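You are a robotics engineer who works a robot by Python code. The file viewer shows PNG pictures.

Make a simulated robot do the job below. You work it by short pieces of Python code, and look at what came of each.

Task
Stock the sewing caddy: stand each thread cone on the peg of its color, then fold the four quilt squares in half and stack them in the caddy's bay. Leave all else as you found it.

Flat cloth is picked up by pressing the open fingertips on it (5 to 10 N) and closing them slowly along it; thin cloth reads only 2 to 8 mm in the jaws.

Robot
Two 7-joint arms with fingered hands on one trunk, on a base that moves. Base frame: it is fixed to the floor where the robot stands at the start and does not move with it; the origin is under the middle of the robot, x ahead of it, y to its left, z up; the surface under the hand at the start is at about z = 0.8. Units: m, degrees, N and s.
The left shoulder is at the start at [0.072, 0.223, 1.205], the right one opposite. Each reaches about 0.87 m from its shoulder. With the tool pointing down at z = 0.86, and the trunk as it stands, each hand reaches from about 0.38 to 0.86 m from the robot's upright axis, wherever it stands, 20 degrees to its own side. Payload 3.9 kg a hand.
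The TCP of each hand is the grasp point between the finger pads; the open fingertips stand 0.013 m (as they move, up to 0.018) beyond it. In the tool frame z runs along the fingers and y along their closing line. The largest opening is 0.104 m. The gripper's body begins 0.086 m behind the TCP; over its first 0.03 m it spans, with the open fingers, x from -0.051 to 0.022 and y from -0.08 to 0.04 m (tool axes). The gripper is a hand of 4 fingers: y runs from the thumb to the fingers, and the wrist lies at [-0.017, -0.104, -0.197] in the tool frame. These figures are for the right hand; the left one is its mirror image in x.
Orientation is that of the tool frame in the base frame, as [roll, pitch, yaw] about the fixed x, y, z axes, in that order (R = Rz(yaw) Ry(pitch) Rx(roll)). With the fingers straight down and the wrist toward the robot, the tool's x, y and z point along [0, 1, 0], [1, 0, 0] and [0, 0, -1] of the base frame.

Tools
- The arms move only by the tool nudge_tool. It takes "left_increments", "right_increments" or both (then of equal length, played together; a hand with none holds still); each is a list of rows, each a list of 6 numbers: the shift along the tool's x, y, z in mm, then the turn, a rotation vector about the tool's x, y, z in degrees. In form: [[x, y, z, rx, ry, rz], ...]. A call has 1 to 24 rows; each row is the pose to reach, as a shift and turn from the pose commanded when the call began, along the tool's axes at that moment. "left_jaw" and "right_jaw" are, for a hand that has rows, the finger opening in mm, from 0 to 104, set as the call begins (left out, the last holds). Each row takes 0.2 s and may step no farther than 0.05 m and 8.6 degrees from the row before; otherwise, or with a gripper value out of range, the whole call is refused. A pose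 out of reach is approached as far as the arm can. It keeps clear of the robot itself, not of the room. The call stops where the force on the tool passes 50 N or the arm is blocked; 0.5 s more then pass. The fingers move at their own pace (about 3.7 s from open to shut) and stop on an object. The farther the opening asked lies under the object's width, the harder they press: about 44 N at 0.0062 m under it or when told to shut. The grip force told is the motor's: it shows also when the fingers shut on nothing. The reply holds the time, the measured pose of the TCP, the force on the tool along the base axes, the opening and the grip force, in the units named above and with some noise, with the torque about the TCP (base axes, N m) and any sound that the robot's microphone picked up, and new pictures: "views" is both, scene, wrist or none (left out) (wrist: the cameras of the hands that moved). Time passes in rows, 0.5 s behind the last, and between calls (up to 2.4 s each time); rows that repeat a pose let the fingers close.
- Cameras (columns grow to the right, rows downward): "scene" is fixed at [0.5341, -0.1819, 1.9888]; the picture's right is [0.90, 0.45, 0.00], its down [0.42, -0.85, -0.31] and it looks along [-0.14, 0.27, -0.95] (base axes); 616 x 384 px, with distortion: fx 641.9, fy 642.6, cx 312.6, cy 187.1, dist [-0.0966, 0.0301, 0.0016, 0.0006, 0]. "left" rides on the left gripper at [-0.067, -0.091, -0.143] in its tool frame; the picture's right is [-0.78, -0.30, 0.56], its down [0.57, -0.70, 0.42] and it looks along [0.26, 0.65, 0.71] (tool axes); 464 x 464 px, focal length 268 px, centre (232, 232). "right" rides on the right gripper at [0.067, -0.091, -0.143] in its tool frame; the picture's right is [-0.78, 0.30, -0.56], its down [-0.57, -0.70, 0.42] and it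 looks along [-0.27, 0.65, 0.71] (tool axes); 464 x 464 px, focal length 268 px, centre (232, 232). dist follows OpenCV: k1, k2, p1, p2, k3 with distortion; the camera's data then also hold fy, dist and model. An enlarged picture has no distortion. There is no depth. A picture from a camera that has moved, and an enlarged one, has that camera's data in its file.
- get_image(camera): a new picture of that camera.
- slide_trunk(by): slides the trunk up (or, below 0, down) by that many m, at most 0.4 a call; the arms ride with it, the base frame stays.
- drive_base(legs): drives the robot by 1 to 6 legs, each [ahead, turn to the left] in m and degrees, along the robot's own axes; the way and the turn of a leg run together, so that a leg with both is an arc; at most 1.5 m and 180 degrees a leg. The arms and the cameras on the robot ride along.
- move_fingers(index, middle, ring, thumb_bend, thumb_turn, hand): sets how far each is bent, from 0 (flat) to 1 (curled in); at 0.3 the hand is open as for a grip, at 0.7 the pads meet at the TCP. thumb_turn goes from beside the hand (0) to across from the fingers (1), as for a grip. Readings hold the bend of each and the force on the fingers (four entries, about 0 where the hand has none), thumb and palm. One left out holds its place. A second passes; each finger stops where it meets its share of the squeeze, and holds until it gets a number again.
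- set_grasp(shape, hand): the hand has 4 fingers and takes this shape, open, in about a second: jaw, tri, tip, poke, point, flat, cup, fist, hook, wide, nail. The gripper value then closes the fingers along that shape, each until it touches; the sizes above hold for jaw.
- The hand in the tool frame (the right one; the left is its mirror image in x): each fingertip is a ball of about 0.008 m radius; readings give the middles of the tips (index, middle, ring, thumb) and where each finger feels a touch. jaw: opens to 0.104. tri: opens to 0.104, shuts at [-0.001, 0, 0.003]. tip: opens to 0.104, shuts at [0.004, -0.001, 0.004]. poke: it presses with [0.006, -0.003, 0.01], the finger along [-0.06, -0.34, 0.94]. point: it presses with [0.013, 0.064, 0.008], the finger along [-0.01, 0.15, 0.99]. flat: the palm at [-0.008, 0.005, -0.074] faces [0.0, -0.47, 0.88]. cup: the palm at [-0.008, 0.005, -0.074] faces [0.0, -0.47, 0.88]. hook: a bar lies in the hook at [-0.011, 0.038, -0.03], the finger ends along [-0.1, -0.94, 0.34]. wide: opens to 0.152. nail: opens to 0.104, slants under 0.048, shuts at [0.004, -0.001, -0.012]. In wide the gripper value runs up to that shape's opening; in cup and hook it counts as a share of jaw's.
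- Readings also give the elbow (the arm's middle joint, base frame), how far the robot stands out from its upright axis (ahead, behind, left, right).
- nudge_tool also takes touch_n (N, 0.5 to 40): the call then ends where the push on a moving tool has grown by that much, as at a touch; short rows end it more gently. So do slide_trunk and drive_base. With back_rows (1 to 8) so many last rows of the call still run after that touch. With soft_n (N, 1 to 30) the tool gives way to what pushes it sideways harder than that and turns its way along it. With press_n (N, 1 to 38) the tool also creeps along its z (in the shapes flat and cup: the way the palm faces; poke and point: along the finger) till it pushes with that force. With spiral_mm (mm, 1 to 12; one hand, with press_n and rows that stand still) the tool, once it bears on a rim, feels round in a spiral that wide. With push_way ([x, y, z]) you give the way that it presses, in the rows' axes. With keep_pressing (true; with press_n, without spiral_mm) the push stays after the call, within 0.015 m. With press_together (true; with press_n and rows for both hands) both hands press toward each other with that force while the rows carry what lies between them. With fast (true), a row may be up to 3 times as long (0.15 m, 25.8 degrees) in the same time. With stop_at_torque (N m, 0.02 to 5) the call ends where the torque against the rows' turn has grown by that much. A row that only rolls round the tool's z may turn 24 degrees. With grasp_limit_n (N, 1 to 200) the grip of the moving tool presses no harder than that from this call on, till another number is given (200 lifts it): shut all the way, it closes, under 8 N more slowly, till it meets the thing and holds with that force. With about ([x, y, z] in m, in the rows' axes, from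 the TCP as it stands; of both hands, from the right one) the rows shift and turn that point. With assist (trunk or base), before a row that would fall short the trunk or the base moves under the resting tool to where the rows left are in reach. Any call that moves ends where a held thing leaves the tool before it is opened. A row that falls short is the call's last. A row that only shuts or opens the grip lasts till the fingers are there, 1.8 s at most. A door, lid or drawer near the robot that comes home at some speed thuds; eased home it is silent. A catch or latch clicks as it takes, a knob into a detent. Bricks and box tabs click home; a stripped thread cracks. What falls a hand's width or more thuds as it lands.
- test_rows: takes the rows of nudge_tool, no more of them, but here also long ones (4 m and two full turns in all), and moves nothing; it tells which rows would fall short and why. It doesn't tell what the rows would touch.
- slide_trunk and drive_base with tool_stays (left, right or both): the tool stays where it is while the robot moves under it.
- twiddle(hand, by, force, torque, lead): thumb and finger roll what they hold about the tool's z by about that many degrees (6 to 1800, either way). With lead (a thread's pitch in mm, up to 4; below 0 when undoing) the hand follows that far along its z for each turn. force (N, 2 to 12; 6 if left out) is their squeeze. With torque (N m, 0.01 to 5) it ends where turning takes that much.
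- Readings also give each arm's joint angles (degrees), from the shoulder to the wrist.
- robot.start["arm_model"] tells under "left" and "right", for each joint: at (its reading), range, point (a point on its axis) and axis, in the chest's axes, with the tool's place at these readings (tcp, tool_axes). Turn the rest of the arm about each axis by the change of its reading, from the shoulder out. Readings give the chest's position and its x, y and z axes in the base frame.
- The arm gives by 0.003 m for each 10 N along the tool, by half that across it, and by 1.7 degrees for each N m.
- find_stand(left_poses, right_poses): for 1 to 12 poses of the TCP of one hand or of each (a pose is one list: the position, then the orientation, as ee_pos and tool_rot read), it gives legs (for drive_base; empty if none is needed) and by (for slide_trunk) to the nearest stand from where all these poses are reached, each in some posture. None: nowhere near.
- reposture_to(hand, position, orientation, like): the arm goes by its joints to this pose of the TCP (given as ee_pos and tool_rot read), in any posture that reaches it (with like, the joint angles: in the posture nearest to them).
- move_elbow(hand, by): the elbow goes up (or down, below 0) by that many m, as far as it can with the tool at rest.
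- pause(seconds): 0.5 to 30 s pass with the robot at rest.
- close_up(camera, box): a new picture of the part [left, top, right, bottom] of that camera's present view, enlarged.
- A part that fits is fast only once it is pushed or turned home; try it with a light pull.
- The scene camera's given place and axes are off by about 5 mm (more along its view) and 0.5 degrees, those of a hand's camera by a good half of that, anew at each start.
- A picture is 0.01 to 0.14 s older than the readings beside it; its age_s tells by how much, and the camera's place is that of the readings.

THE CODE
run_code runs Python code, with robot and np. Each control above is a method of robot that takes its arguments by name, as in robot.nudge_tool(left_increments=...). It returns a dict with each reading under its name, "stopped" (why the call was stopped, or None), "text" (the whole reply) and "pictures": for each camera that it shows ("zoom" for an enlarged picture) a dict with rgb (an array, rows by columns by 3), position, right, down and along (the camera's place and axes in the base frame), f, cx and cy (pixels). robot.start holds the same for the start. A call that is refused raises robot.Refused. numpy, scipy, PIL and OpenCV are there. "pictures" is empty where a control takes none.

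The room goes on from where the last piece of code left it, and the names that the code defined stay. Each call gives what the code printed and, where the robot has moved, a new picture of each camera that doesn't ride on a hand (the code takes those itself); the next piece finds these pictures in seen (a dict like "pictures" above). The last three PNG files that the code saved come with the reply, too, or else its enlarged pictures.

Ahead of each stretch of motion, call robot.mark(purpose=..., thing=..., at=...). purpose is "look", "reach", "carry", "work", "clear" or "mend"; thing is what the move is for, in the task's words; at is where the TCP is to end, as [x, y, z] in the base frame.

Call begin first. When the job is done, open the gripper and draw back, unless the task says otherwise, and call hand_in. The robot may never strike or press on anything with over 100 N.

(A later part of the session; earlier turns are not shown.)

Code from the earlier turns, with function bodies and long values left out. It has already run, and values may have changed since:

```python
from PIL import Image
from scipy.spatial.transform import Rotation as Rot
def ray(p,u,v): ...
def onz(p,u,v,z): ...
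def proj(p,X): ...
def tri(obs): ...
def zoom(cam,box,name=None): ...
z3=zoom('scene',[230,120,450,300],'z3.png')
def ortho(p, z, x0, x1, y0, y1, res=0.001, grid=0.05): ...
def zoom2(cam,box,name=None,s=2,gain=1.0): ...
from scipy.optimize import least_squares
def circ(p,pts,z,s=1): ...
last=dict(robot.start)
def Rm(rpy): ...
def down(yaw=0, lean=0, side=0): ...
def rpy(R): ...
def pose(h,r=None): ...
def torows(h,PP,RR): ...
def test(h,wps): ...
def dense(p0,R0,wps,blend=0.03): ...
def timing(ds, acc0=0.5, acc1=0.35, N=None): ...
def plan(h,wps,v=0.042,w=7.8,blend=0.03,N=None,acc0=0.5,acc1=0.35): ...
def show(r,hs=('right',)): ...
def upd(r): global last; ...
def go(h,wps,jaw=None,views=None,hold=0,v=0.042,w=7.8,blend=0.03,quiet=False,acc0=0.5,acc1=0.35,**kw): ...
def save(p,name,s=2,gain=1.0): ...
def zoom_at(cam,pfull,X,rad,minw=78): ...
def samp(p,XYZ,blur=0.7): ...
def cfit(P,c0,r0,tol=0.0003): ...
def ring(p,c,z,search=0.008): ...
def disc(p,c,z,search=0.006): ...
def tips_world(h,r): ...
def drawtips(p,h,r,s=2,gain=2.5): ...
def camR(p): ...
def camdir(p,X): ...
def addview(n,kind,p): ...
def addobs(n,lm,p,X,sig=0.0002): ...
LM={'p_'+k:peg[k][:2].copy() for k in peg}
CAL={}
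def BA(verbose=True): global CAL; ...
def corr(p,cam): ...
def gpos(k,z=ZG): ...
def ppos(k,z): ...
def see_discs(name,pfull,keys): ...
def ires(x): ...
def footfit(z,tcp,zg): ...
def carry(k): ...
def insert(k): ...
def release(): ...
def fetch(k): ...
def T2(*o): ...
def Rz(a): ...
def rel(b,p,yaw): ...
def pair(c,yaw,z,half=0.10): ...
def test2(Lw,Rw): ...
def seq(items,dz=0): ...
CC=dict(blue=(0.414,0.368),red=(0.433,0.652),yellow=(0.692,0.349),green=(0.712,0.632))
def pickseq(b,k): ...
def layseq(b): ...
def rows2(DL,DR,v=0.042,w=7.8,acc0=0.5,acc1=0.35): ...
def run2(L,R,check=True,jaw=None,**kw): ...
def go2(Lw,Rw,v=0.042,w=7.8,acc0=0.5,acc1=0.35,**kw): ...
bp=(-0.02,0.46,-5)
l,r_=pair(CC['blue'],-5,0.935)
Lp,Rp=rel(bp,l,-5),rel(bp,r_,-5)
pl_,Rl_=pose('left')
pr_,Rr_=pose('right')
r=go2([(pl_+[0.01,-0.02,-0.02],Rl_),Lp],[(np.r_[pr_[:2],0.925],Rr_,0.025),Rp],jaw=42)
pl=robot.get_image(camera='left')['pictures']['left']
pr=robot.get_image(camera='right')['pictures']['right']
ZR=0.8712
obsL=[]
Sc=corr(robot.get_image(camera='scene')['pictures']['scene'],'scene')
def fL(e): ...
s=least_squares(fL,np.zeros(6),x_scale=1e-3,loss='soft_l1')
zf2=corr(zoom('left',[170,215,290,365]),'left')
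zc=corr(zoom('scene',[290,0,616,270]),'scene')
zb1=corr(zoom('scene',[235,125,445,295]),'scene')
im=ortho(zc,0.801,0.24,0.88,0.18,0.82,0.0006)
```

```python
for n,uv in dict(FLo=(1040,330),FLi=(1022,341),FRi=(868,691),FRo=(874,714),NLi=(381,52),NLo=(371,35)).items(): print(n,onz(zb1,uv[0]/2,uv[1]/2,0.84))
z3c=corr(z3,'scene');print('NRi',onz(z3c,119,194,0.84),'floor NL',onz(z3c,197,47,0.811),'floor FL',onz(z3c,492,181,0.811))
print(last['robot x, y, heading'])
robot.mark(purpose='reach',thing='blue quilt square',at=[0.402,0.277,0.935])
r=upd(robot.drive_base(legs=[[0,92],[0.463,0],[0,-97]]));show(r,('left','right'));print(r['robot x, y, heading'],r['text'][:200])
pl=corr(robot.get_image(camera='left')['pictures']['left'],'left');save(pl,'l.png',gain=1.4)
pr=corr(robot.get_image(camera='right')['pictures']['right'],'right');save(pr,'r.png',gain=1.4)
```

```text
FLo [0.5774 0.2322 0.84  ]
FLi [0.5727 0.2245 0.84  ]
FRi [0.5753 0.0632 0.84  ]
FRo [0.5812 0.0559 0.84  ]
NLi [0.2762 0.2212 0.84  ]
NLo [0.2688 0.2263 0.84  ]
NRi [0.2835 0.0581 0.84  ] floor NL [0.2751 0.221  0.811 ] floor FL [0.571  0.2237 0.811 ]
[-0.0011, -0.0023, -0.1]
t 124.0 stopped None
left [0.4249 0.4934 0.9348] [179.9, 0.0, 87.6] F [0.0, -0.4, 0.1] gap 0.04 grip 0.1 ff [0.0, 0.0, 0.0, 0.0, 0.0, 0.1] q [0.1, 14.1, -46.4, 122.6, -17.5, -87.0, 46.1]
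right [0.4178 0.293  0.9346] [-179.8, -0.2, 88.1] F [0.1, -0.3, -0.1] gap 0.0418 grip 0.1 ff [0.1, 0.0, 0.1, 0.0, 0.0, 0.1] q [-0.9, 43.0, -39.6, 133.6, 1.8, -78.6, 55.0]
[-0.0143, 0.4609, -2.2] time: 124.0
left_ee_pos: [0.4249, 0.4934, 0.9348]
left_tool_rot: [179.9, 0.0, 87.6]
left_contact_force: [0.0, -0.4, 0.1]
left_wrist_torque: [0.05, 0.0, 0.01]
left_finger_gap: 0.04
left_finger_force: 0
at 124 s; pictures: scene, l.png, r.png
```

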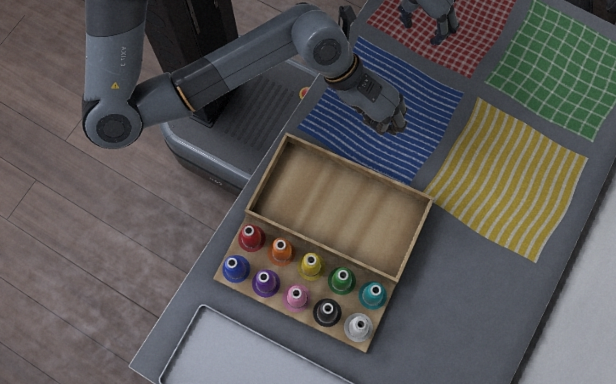

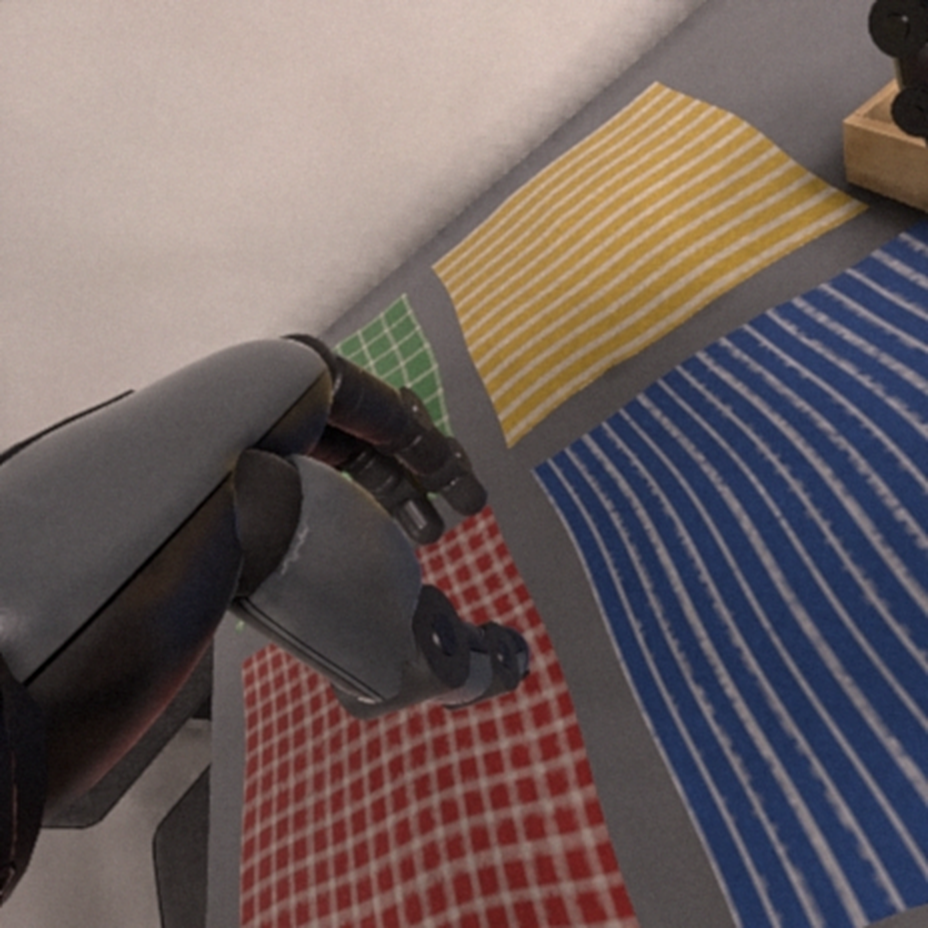

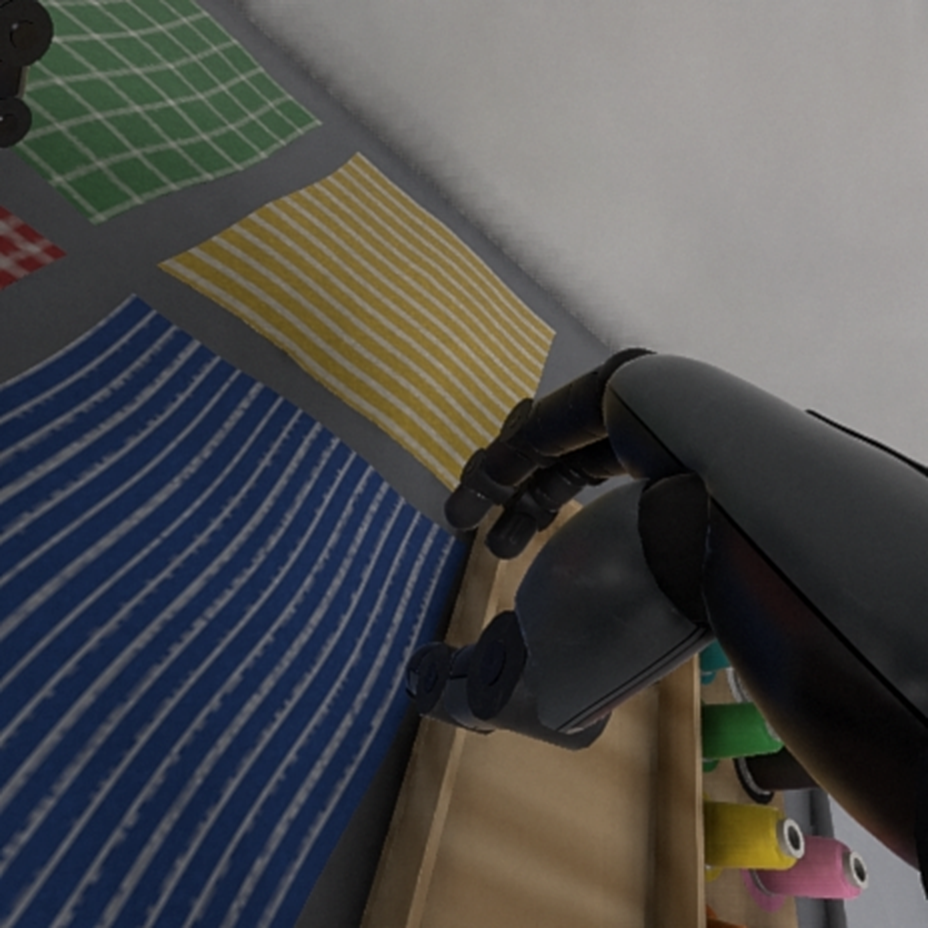

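```python
def oc(c,r): return np.array([0.88-r*0.0006,0.82-c*0.0006])
print('blue FL',oc(564,557),onz(pl,534/2,469/2,0.801),onz(pr,135/2,294/2,0.801),T2((pl,534,469),(pr,135,294)))
print('yel NL',oc(555,511),onz(pl,509/2,447/2,0.801),onz(pr,160/2,266/2,0.801),T2((pl,509,447),(pr,160,266)))
print('yel FL',oc(596,92),onz(pl,432/2,268/2,0.801),onz(pr,358/2,152/2,0.801),T2((pl,432,268),(pr,358,152)))
print('yel FR',oc(1009,128),onz(pl,657/2,82/2,0.801),onz(pr,555/2,332/2,0.801),T2((pl,657,82),(pr,555,332)))
print('yel NR',onz(pl,868/2,206/2,0.801),'blue FR',onz(pr,468/2,545/2,0.801))
a=ortho(pl,0.801,0.24,0.88,0.18,0.82,0.001);b=ortho(pr,0.801,0.24,0.88,0.18,0.82,0.001)
Image.fromarray(np.clip(np.hstack([a,b])*1.4,0,255).astype(np.uint8)).save('o.png')
```

```text
blue FL [0.5458 0.4816] [0.5438 0.4805 0.801 ] [0.5453 0.4812 0.801 ] (array([0.543 , 0.4802, 0.803 ]), [np.float64(0.0006027608314093182), np.float64(0.0006027608314091336)])
yel NL [0.5734 0.487 ] [0.5723 0.4875 0.801 ] [0.5732 0.485  0.801 ] (array([0.5831, 0.49  , 0.7892]), [np.float64(0.0003214691296111888), np.float64(0.0003214691296112357)])
yel FL [0.8248 0.4624] [0.8201 0.4637 0.801 ] [0.8209 0.4618 0.801 ] (array([0.8363, 0.4648, 0.7921]), [np.float64(0.00019554227105535307), np.float64(0.00019554227105530542)])
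yel FR [0.8032 0.2146] [0.7956 0.2182 0.801 ] [0.8002 0.2163 0.801 ] (array([0.802 , 0.2156, 0.7986]), [np.float64(0.0011694239170567556), np.float64(0.001169423917056606)])
yel NR [0.5504 0.2426 0.801 ] blue FR [0.5244 0.2349 0.801 ]
at 124 s; pictures: o.png
```

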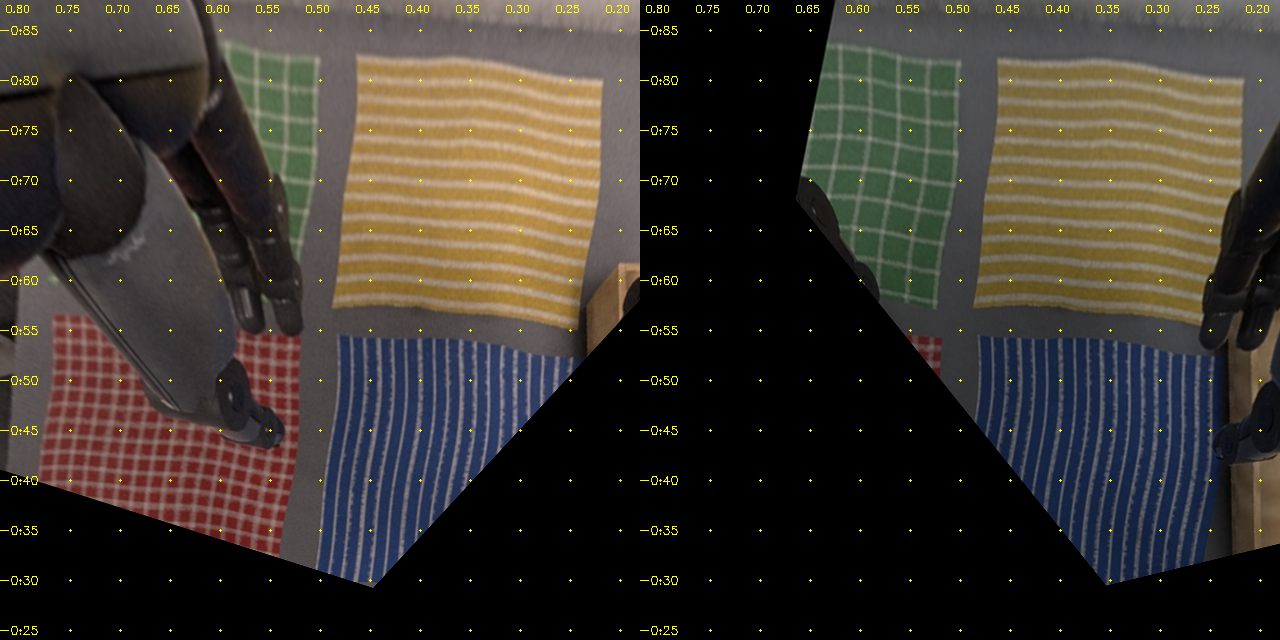

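```python
def pics(gain=1.5,names=('l.png','r.png')):
    global pl,pr
    pl=corr(robot.get_image(camera='left')['pictures']['left'],'left');pr=corr(robot.get_image(camera='right')['pictures']['right'],'right')
    im=Image.fromarray(np.clip(np.hstack([pl['rgb'],pr['rgb']])*gain,0,255).astype(np.uint8));im.resize((1392,696),Image.LANCZOS).save('lr.png')
Z0=[[0]*6]
Lp,Rp=np.array([0.4205,0.471,0.817]),np.array([0.4015,0.276,0.817]);Rq=down(-5.5,1.2)
robot.mark(purpose='reach',thing='blue quilt square',at=[0.4015,0.276,0.813])
r=go2([(Lp+[0,0,0.05],Rq),(Lp,Rq)],[(Rp+[0,0,0.05],Rq),(Rp,Rq)],v=0.035,acc1=0.2)
robot.mark(purpose='work',thing='blue quilt square',at=[0.4015,0.276,0.813])
r=run2(Z0*4,Z0*4,check=False,press_n=7)
print(r['text'][:200]);print(r['left_fingertips'],r['right_fingertips'])
pics()
```

```text
t 125.5 stopped None
left [0.4203 0.4709 0.8171] [178.9, 0.0, 84.3] F [-0.1, -0.5, 0.2] gap 0.0403 grip 0.1 ff [0.0, 0.0, 0.1, 0.0, 0.0, 0.1] q [-3.2, 15.2, -50.7, 104.9, -22.6, -66.5, 53.7]
right [0.4012 0.2763 0.817 ] [178.8, 0.1, 84.6] F [0.0, -0.4, 0.2] gap 0.0418 grip 0.0 ff [0.1, 0.0, 0.0, 0.0, 0.1, 0.1] q [-9.1, 40.2, -44.3, 117.3, -13.1, -60.4, 63.3]
t 126.6 stopped None
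left [0.42   0.471  0.8111] [178.9, 0.2, 84.3] F [-0.3, 0.3, 7.7] gap 0.0407 grip 0.0 ff [0.1, 0.1, 0.0, 0.1, 2.2, 0.0] q [-3.2, 15.1, -50.7, 103.8, -22.6, -65.3, 54.1]
right [0.4015 0.2765 0.8124] [178.8, 0.1, 84.6] F [-0.4, -1.2, 8.2] gap 0.0425 grip 0.1 ff [0.1, 0.0, 0.1, 0.0, 0.2, 0.0] q [-8.9, 39.8, -44.4, 116.1, -13.1, -59.7, 63.3]
time: 126.6
left_ee_pos: [0.42, 0.471, 0.8111]
left_tool_rot: [178.9, 0.2, 84.3]
left_contact_force: [-0.3, 0.3, 7.7]
left_mean force: [-0.1, -0.12, 2.84]
left_wrist_torque: [0.06, 0.24, 0.01]
left_fi
[[-0.0089, 0.0287, 0.0042], [0.0108, 0.0286, 0.0039], [0.0302, -0.0074, -0.0551], [0.0, -0.0307, 0.0027]] [[0.0093, 0.028, 0.0036], [-0.0111, 0.0283, 0.0045], [-0.0304, -0.0073, -0.0543], [-0.0011, -0.0295, 0.0023]]
at 127 s; pictures: scene, lr.png
```

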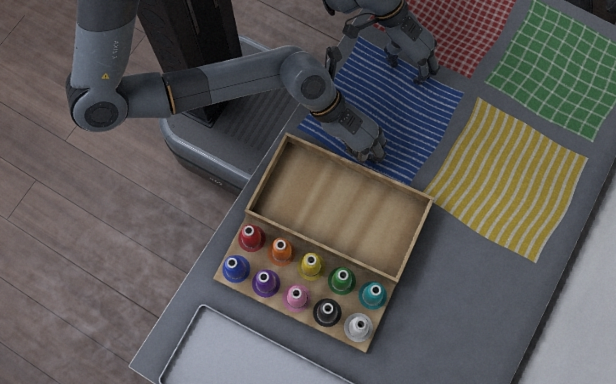

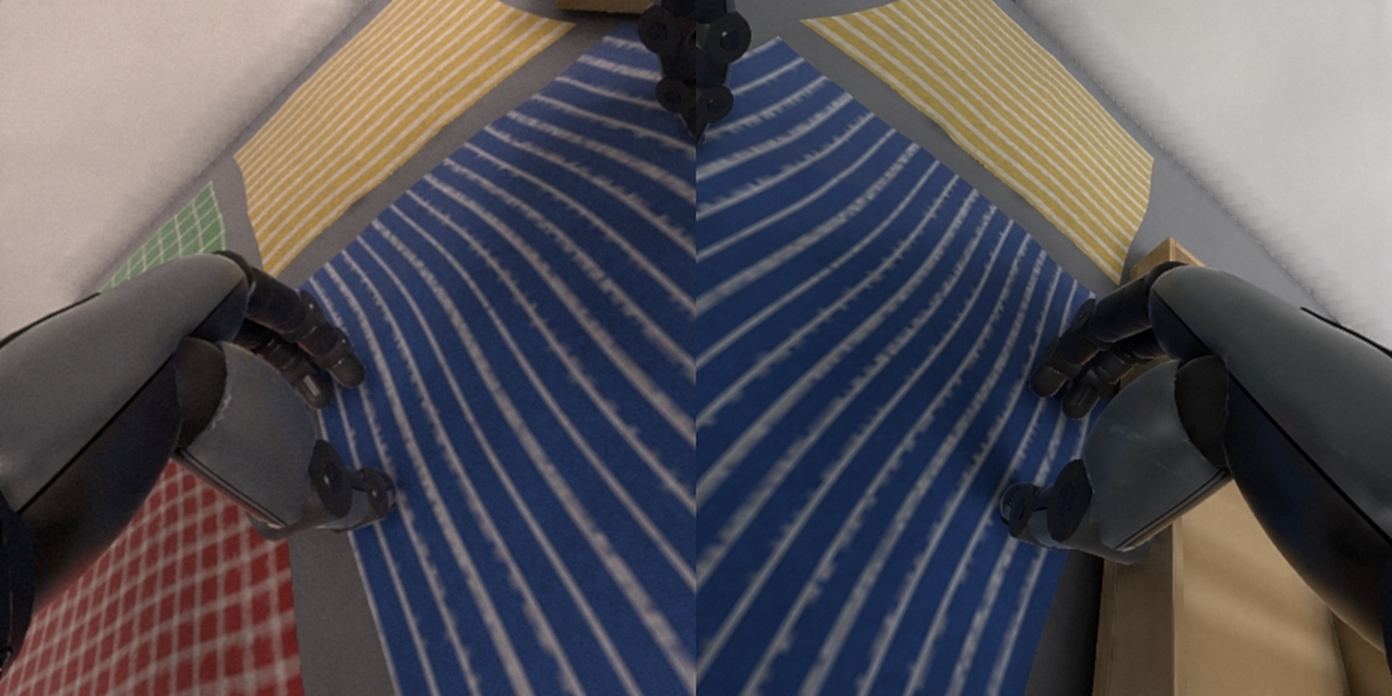

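```python
print({k:v for k,v in last.items() if 'torque' in k or 'touch' in k or 'force' in k})
print(last['text'])
zoom2('left',[170,215,290,365],'a.png',gain=2.2);zoom2('right',[185,225,305,375],'b.png',gain=3);
```

```text
{'left_contact_force': [-0.3, 0.3, 7.7], 'left_wrist_torque': [0.06, 0.24, 0.01], 'left_finger_force': 0.0, 'left_finger forces': [0.1, 0.1, 0.0, 0.1, 2.2, 0.0], 'right_contact_force': [-0.4, -1.2, 8.2], 'right_wrist_torque': [0.08, 0.26, 0.07], 'right_finger_force': 0.1, 'right_finger forces': [0.1, 0.0, 0.1, 0.0, 0.2, 0.0], 'left_mean force': [-0.1, -0.12, 2.84], 'right_mean force': [-0.04, -0.65, 3.55], 'right_touch': [[0.0052, 0.0155, 0.0042], [-0.0076, 0.0151, 0.0038], None, [0.0, -0.0141, 0.0031]], 'left_touch': [None, None, None, [-0.0038, -0.0338, 0.0125]]}
time: 126.6
left_ee_pos: [0.42, 0.471, 0.8111]
left_tool_rot: [178.9, 0.2, 84.3]
left_contact_force: [-0.3, 0.3, 7.7]
left_mean force: [-0.1, -0.12, 2.84]
left_wrist_torque: [0.06, 0.24, 0.01]
left_finger_gap: 0.0407
left_finger_force: 0.0
left_shape: tri
left_bend: [0.54, 0.54, 0.95, 0.55, 1.0]
left_finger forces: [0.1, 0.1, 0.0, 0.1, 2.2, 0.0]
left_fingertips: [[-0.0089, 0.0287, 0.0042], [0.0108, 0.0286, 0.0039], [0.0302, -0.0074, -0.0551], [0.0, -0.0307, 0.0027]]
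left_touch: [-, -, -, [-0.0038, -0.0338, 0.0125]]
left_joint angles: [-3.2, 15.1, -50.7, 103.8, -22.6, -65.3, 54.1]
left_elbow: [0.0649, 0.7371, 1.004]
right_ee_pos: [0.4015, 0.2765, 0.8124]
right_tool_rot: [178.8, 0.1, 84.6]
right_contact_force: [-0.4, -1.2, 8.2]
right_mean force: [-0.04, -0.65, 3.55]
right_wrist_torque: [0.08, 0.26, 0.07]
right_finger_gap: 0.0425
right_finger_force: 0.1
right_shape: tri
right_bend: [0.54, 0.54, 0.95, 0.53, 1.0]
right_finger forces: [0.1, 0.0, 0.1, 0.0, 0.2, 0.0]
right_fingertips: [[0.0093, 0.028, 0.0036], [-0.0111, 0.0283, 0.0045], [-0.0304, -0.0073, -0.0543], [-0.0011, -0.0295, 0.0023]]
right_joint angles: [-8.9, 39.8, -44.4, 116.1, -13.1, -59.7, 63.3]
right_elbow: [0.014, 0.07, 1.054]
left joints allow a turn about the tool's z of: [270.0, -30.0]
right joints allow a turn about the tool's z of: [30.0, -70.0]
trunk travel left (down, up): [-0.742, 0.198]
robot x, y, heading: [-0.0143, 0.4609, -2.1]
stands out: [0.5, 0.24, 0.34, 0.47]
chest position: [-0.0183, 0.4639, 1.2894]
chest axes: [[0.9993, -0.0367, 0.0013], [0.0367, 0.9993, -0.0002], [-0.0013, 0.0002, 1.0]]
at 127 s; pictures: a.png, b.png
```

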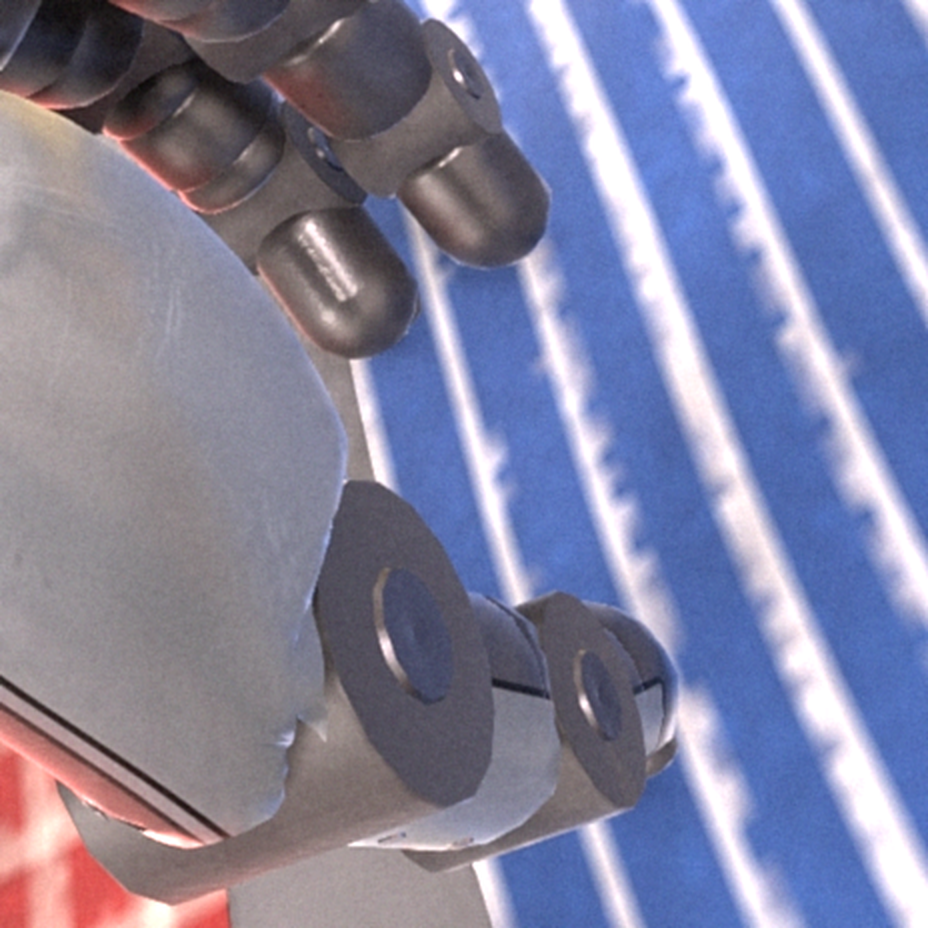

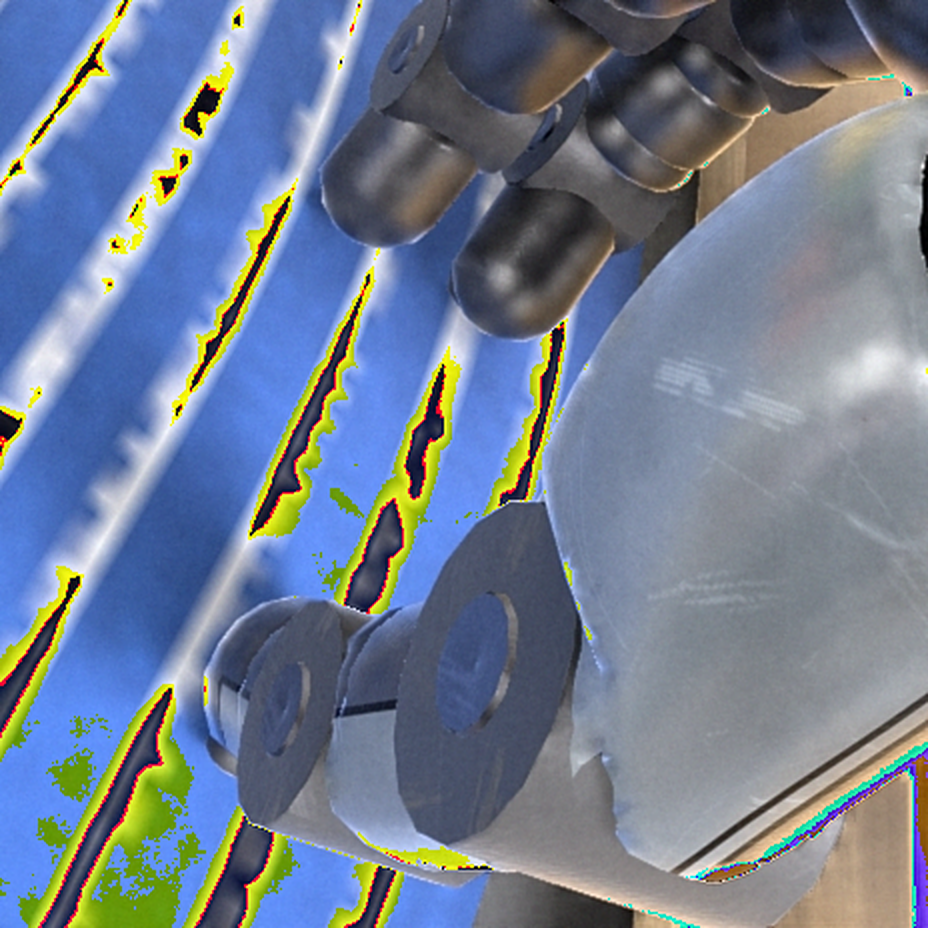

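```python
def upd(r):
    global last
    last={**{k:v for k,v in last.items() if 'touch' not in k},**r}; return r
def tq(r): print({k:v for k,v in r.items() if 'torque' in k or 'touch' in k or 'tips' in k})
rv=(down(0,1.2).inv()*down(0,-0.6)).as_rotvec(degrees=True);print(rv)
rows=[[0,0,0]+rv.tolist()]*3
r=run2(rows,rows,check=False,press_n=7);tq(r)
```

```text
[ 1.8 -0.   0. ]
t 127.7 stopped None
left [0.4205 0.4709 0.8106] [180.0, 0.0, 84.3] F [-0.2, -0.3, 6.3] gap 0.0414 grip 0.0 ff [0.0, 0.0, 0.0, 0.0, 0.3, 0.0] q [-2.6, 14.8, -50.4, 103.6, -21.4, -66.5, 53.2]
right [0.4018 0.2763 0.8119] [-179.5, 0.1, 84.8] F [0.0, -1.9, 7.8] gap 0.0414 grip 0.1 ff [0.1, 0.1, 0.0, 0.0, 0.0, 0.1] q [-7.9, 39.9, -44.2, 116.3, -10.3, -61.1, 62.0]
{'left_wrist_torque': [-0.03, 0.04, -0.01], 'left_fingertips': [[-0.0089, 0.0287, 0.0042], [0.0108, 0.0286, 0.0039], [0.0302, -0.0074, -0.0551], [-0.0005, -0.0293, 0.0029]], 'right_wrist_torque': [0.07, 0.16, 0.11], 'right_fingertips': [[0.0093, 0.028, 0.0036], [-0.011, 0.0287, 0.0041], [-0.0304, -0.0073, -0.0543], [-0.0002, -0.0291, 0.0029]]}
at 128 s; pictures: scene
```

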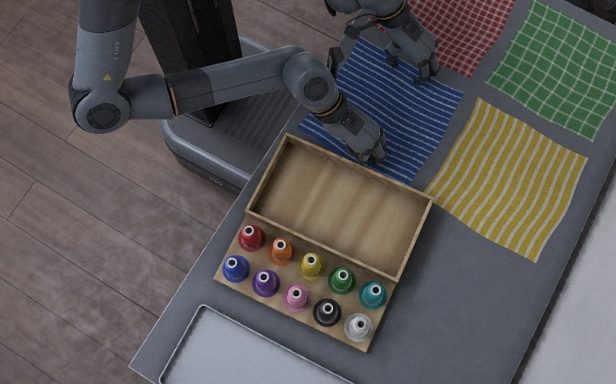

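```python
r=run2(Z0*9,[[0,0,0,0.4,0,0]]*9,check=False,press_n=7,jaw=0,grasp_limit_n=20);tq(r)
pics()
```

```text
t 130.0 stopped None
left [0.4207 0.4701 0.8112] [-179.9, -0.1, 84.2] F [-0.9, -1.3, 7.1] gap 0.0 grip 7.7 ff [0.0, 0.1, 0.0, 0.1, 1.5, 0.0] q [-2.4, 14.6, -50.4, 103.6, -21.3, -66.7, 53.1]
right [0.4008 0.2773 0.8128] [-179.1, -0.2, 84.4] F [-1.6, 0.1, 9.8] gap 0.0011 grip 11.0 ff [0.0, 0.0, 0.0, 0.0, 1.3, 0.0] q [-7.9, 39.7, -44.1, 116.5, -9.9, -61.5, 62.0]
{'left_wrist_torque': [0.06, 0.03, 0.01], 'left_fingertips': [[-0.0083, 0.0188, 0.0045], [0.0104, 0.0017, 0.0048], [0.0302, -0.0074, -0.0551], [-0.0003, -0.01, 0.0043]], 'left_touch': [None, None, None, [-0.0032, -0.0137, 0.0138]], 'right_wrist_torque': [0.07, 0.1, 0.04], 'right_fingertips': [[0.0087, 0.0221, 0.0038], [-0.011, 0.0058, 0.0048], [-0.0304, -0.0073, -0.0543], [-0.0003, -0.0093, 0.0044]], 'right_touch': [None, None, None, [0.0035, -0.0132, 0.0135]]}
at 130 s; pictures: scene, lr.png
```

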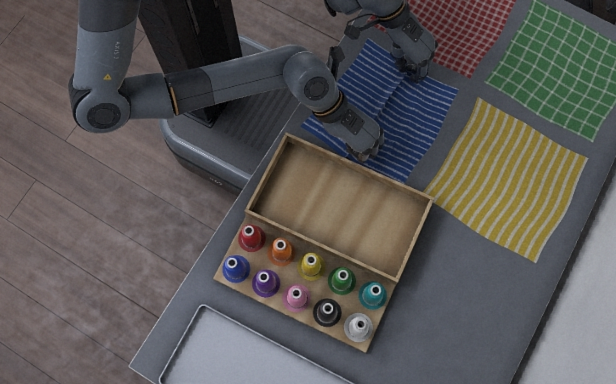

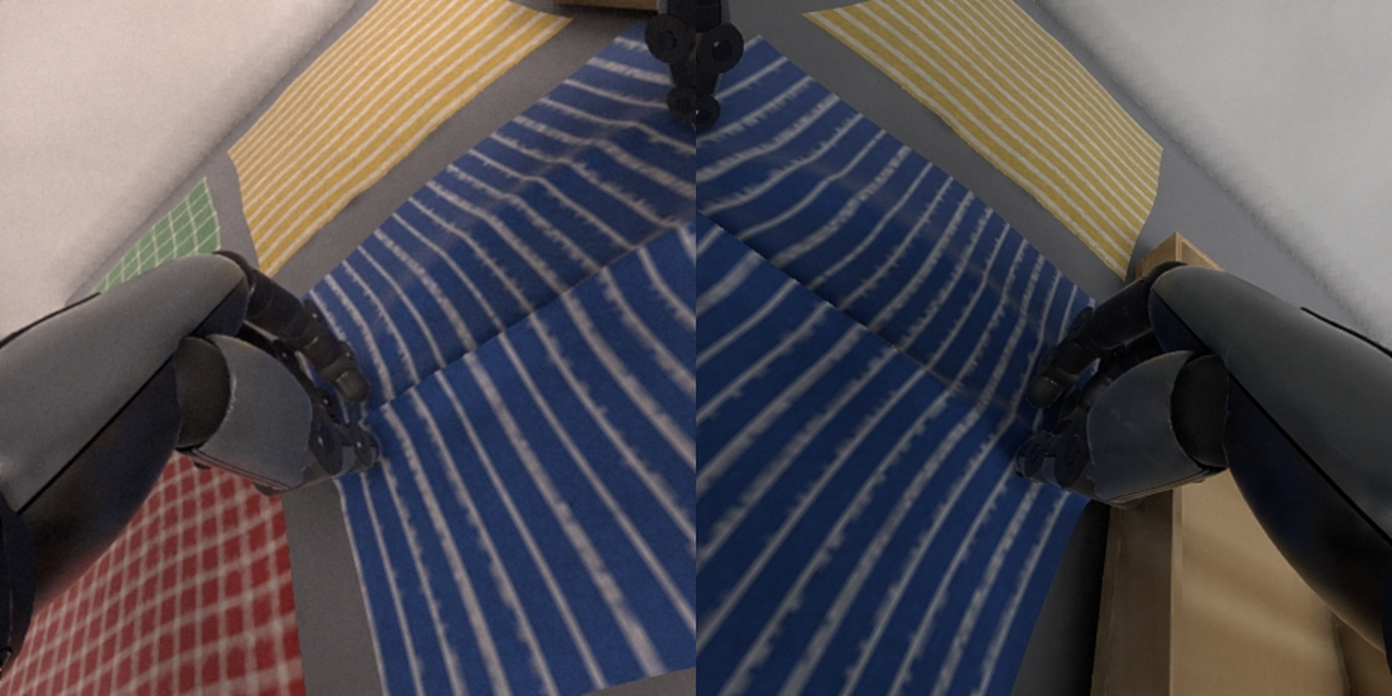

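```python
zoom2('left',[185,230,285,330],'a.png',gain=2.2);zoom2('right',[185,230,285,330],'b.png',gain=3.0)
zc=corr(zoom('scene',[285,20,475,200]),'scene');Image.fromarray(np.clip(ortho(zc,0.80,0.25,0.57,0.2,0.53,0.0004)*1.4,0,255).astype(np.uint8)).save('o.png')
print(last['left_bend'],last['right_bend'])
```

```text
[0.62, 0.71, 0.95, 0.7, 1.0] [0.59, 0.7, 0.95, 0.7, 1.0]
at 130 s; pictures: a.png, b.png, o.png
```

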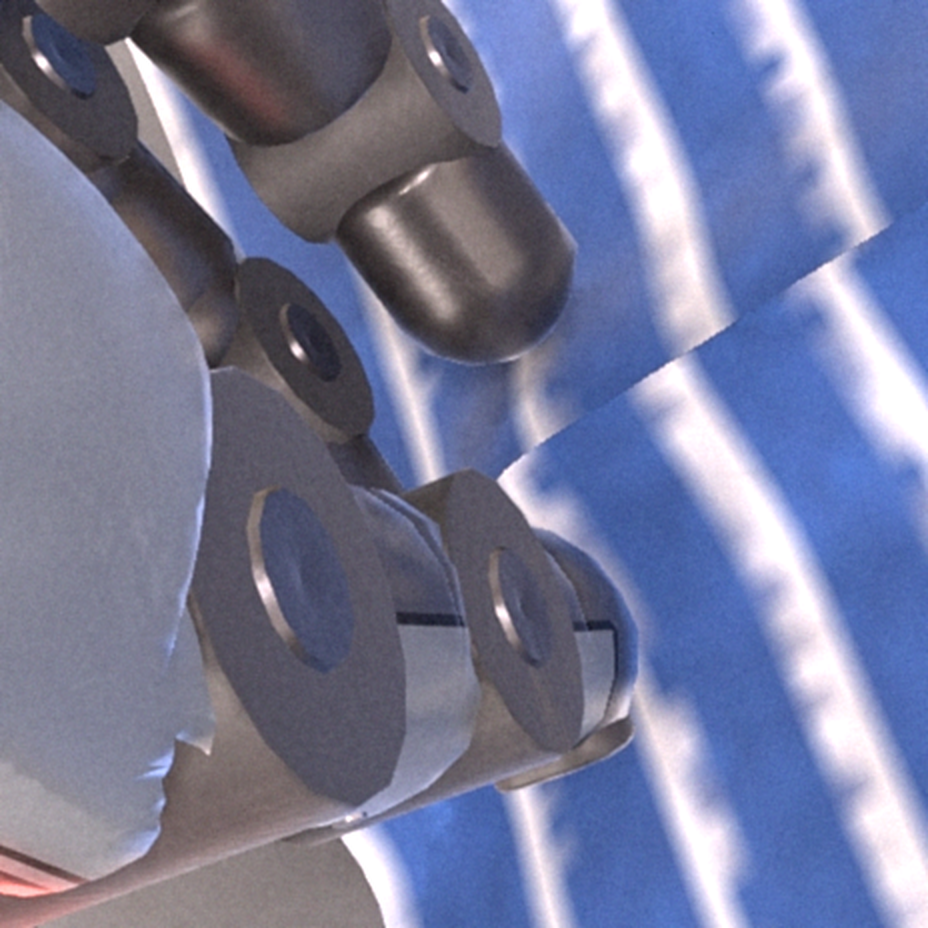

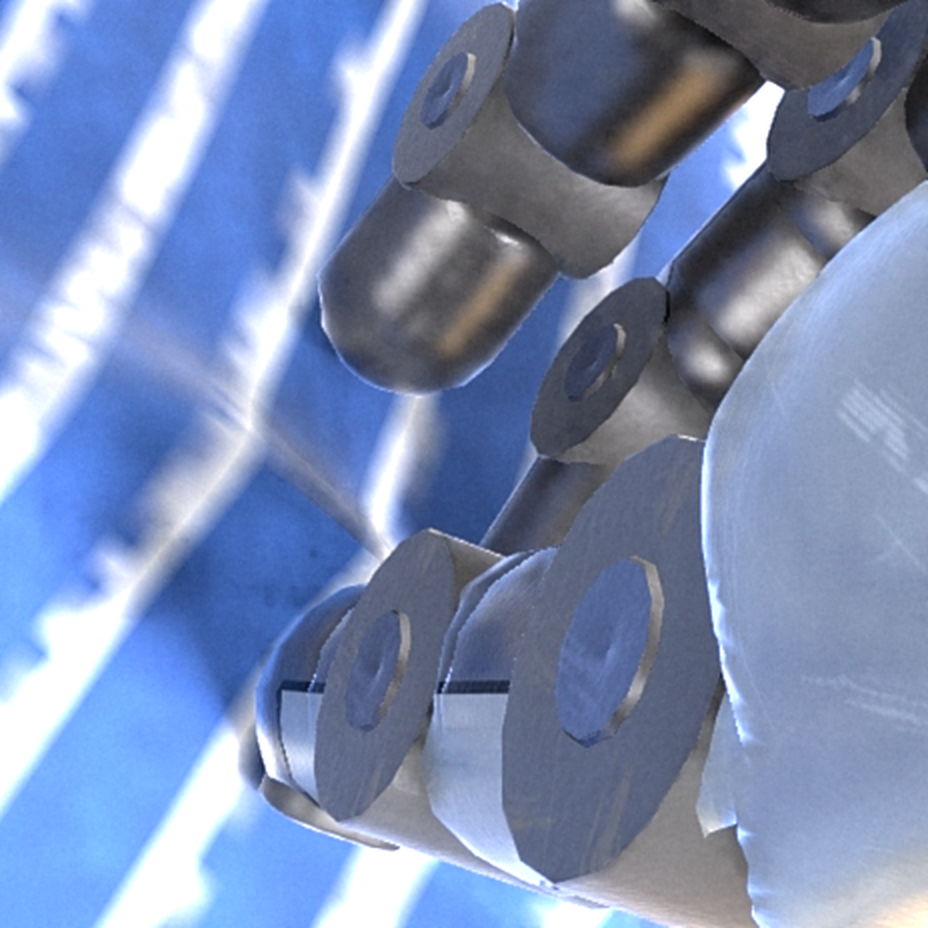

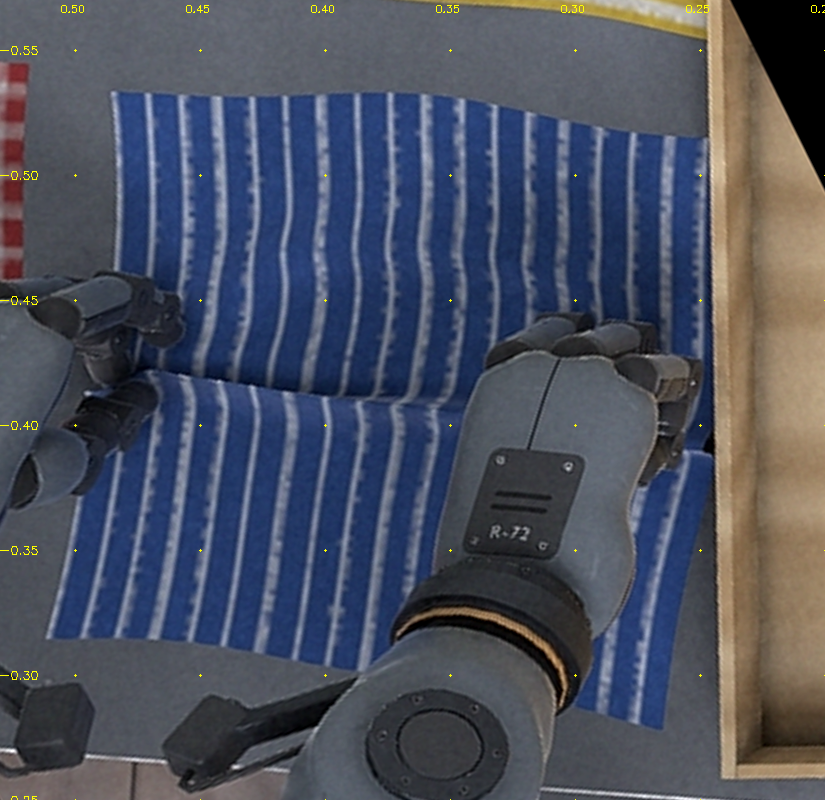

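```python
r=run2(Z0*6,Z0*6,check=False,press_n=5,jaw=0,grasp_limit_n=200);tq(r);print(last['left_bend'],last['right_bend'])
def look3():
    a=zoom('left',[185,230,285,330])['rgb'];b=zoom('right',[185,230,285,330])['rgb']
    im=Image.fromarray(np.clip(np.hstack([a*2.0,b*2.5]),0,255).astype(np.uint8));im.resize((1392,696),Image.LANCZOS).save('a.png')
def top(x0,x1,y0,y1,z=0.80,res=0.0005,name='o.png'):
    Sx=corr(robot.get_image(camera='scene')['pictures']['scene'],'scene')
    uv=proj(Sx,np.array([[x,y,z] for x in (x0,x1) for y in (y0,y1)]));l,t=np.maximum(uv.min(0),0);r_,b=np.minimum(uv.max(0),[616,384])
    zc=corr(zoom('scene',[int(l),int(t),int(r_),int(b)]),'scene')
    Image.fromarray(np.clip(ortho(zc,z,x0,x1,y0,y1,res)*1.4,0,255).astype(np.uint8)).save(name);return zc
look3();top(0.25,0.57,0.2,0.53);
```

```text
t 131.6 stopped None
left [0.4207 0.4713 0.8089] [-179.9, -0.1, 84.3] F [-0.7, 1.3, 5.8] gap 0.0 grip 43.6 ff [0.0, 0.0, 0.0, 0.1, 0.0, 0.0] q [-2.7, 14.6, -50.4, 103.4, -21.5, -66.4, 53.3]
right [0.4011 0.277  0.8125] [-179.0, -0.1, 84.4] F [-0.7, -0.2, 3.6] gap 0.0 grip 44.1 ff [0.1, 0.0, 0.0, 0.0, 0.1, 0.0] q [-7.9, 39.7, -44.1, 116.6, -9.8, -61.8, 61.9]
{'left_wrist_torque': [0.03, -0.03, 0.04], 'left_fingertips': [[-0.0085, 0.0131, 0.0023], [0.0111, -0.014, -0.0048], [0.0299, -0.0053, -0.0639], [-0.0002, 0.0114, -0.0057]], 'right_wrist_torque': [0.03, 0.02, 0.04], 'right_fingertips': [[0.0077, 0.0082, 0.0012], [-0.0115, 0.004, 0.0047], [-0.0299, -0.0054, -0.065], [0.0002, -0.0014, 0.0007]]}
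[0.68, 0.77, 1.0, 0.8, 1.0] [0.71, 0.71, 1.0, 0.74, 1.0]
at 132 s; pictures: scene, a.png, o.png
```

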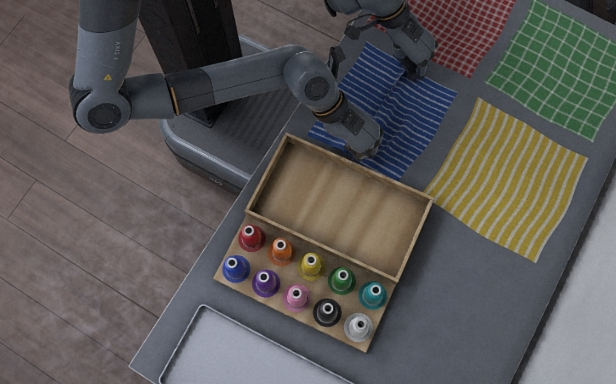

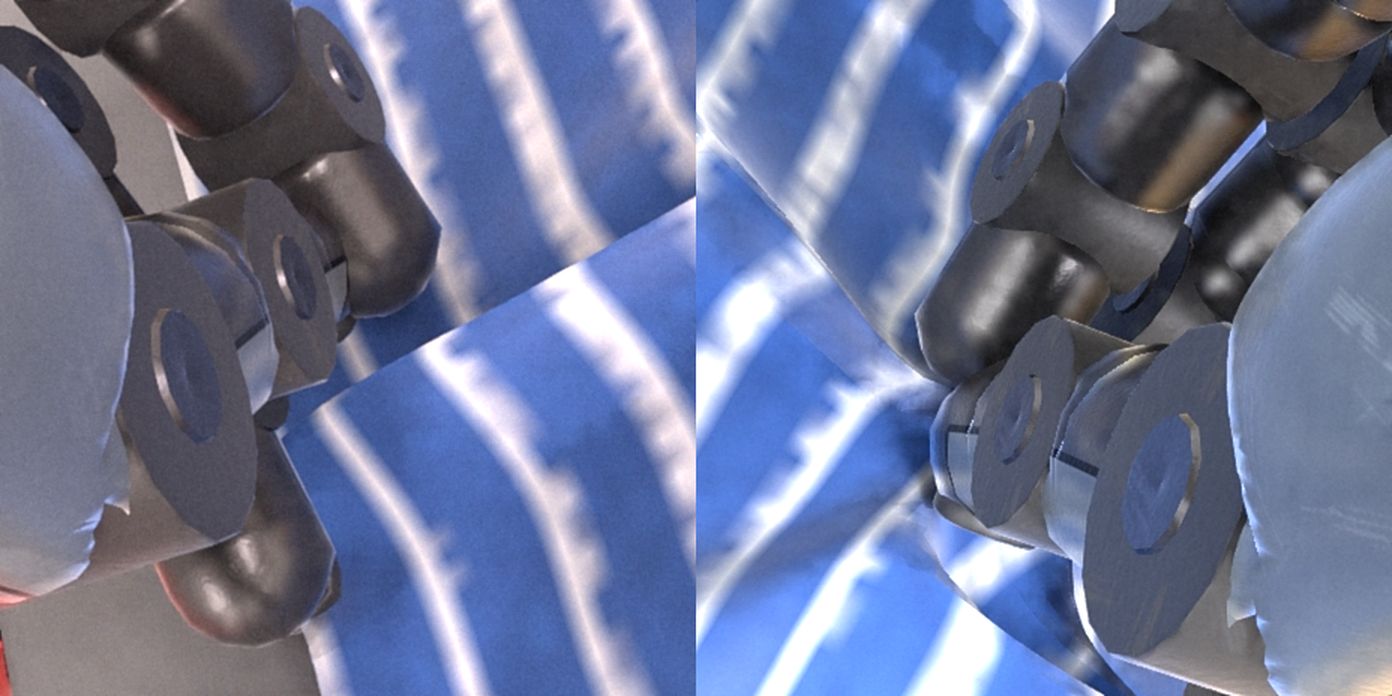

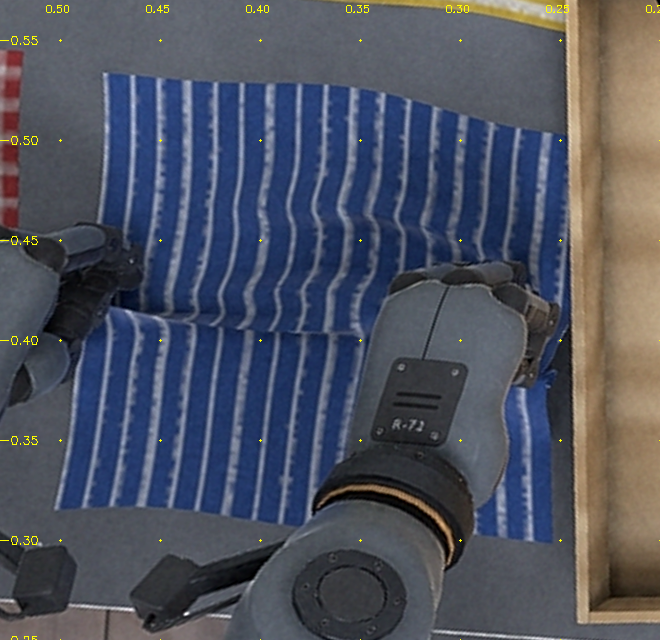

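```python
robot.mark(purpose='mend',thing='blue quilt square',at=[0.42,0.46,0.835])
up=lambda h,dz,n:[[0,0,-dz*(i+1)/n,0,0,0] for i in range(n)]
r=run2(up('left',28,3),up('right',22,3),check=False);tq(r)
look3();pics();top(0.25,0.57,0.2,0.53);
```

```text
t 132.6 stopped None
left [0.4214 0.4711 0.834 ] [-179.6, -0.1, 84.3] F [0.2, -0.3, -0.1] gap 0.0011 grip 14.2 ff [0.1, 0.1, 0.0, 0.0, 0.0, 0.0] q [-2.5, 14.4, -49.8, 107.6, -20.3, -70.6, 50.9]
right [0.4023 0.2759 0.8316] [-178.8, -0.1, 84.4] F [0.2, -0.2, -0.2] gap 0.0 grip 43.7 ff [0.0, 0.1, 0.0, 0.1, 0.0, 0.1] q [-7.8, 40.6, -43.0, 120.1, -8.1, -64.6, 60.7]
{'left_wrist_torque': [0.05, 0.01, 0.0], 'left_fingertips': [[-0.0087, 0.0148, 0.003], [0.0111, -0.0114, -0.0075], [0.03, -0.004, -0.0655], [-0.001, 0.0121, -0.0049]], 'right_wrist_torque': [0.02, 0.02, 0.02], 'right_fingertips': [[0.0082, 0.0089, 0.0007], [-0.0106, 0.005, 0.0053], [-0.0299, -0.0054, -0.065], [-0.0002, -0.0004, 0.0013]]}
at 133 s; pictures: scene, a.png, lr.png, o.png
```

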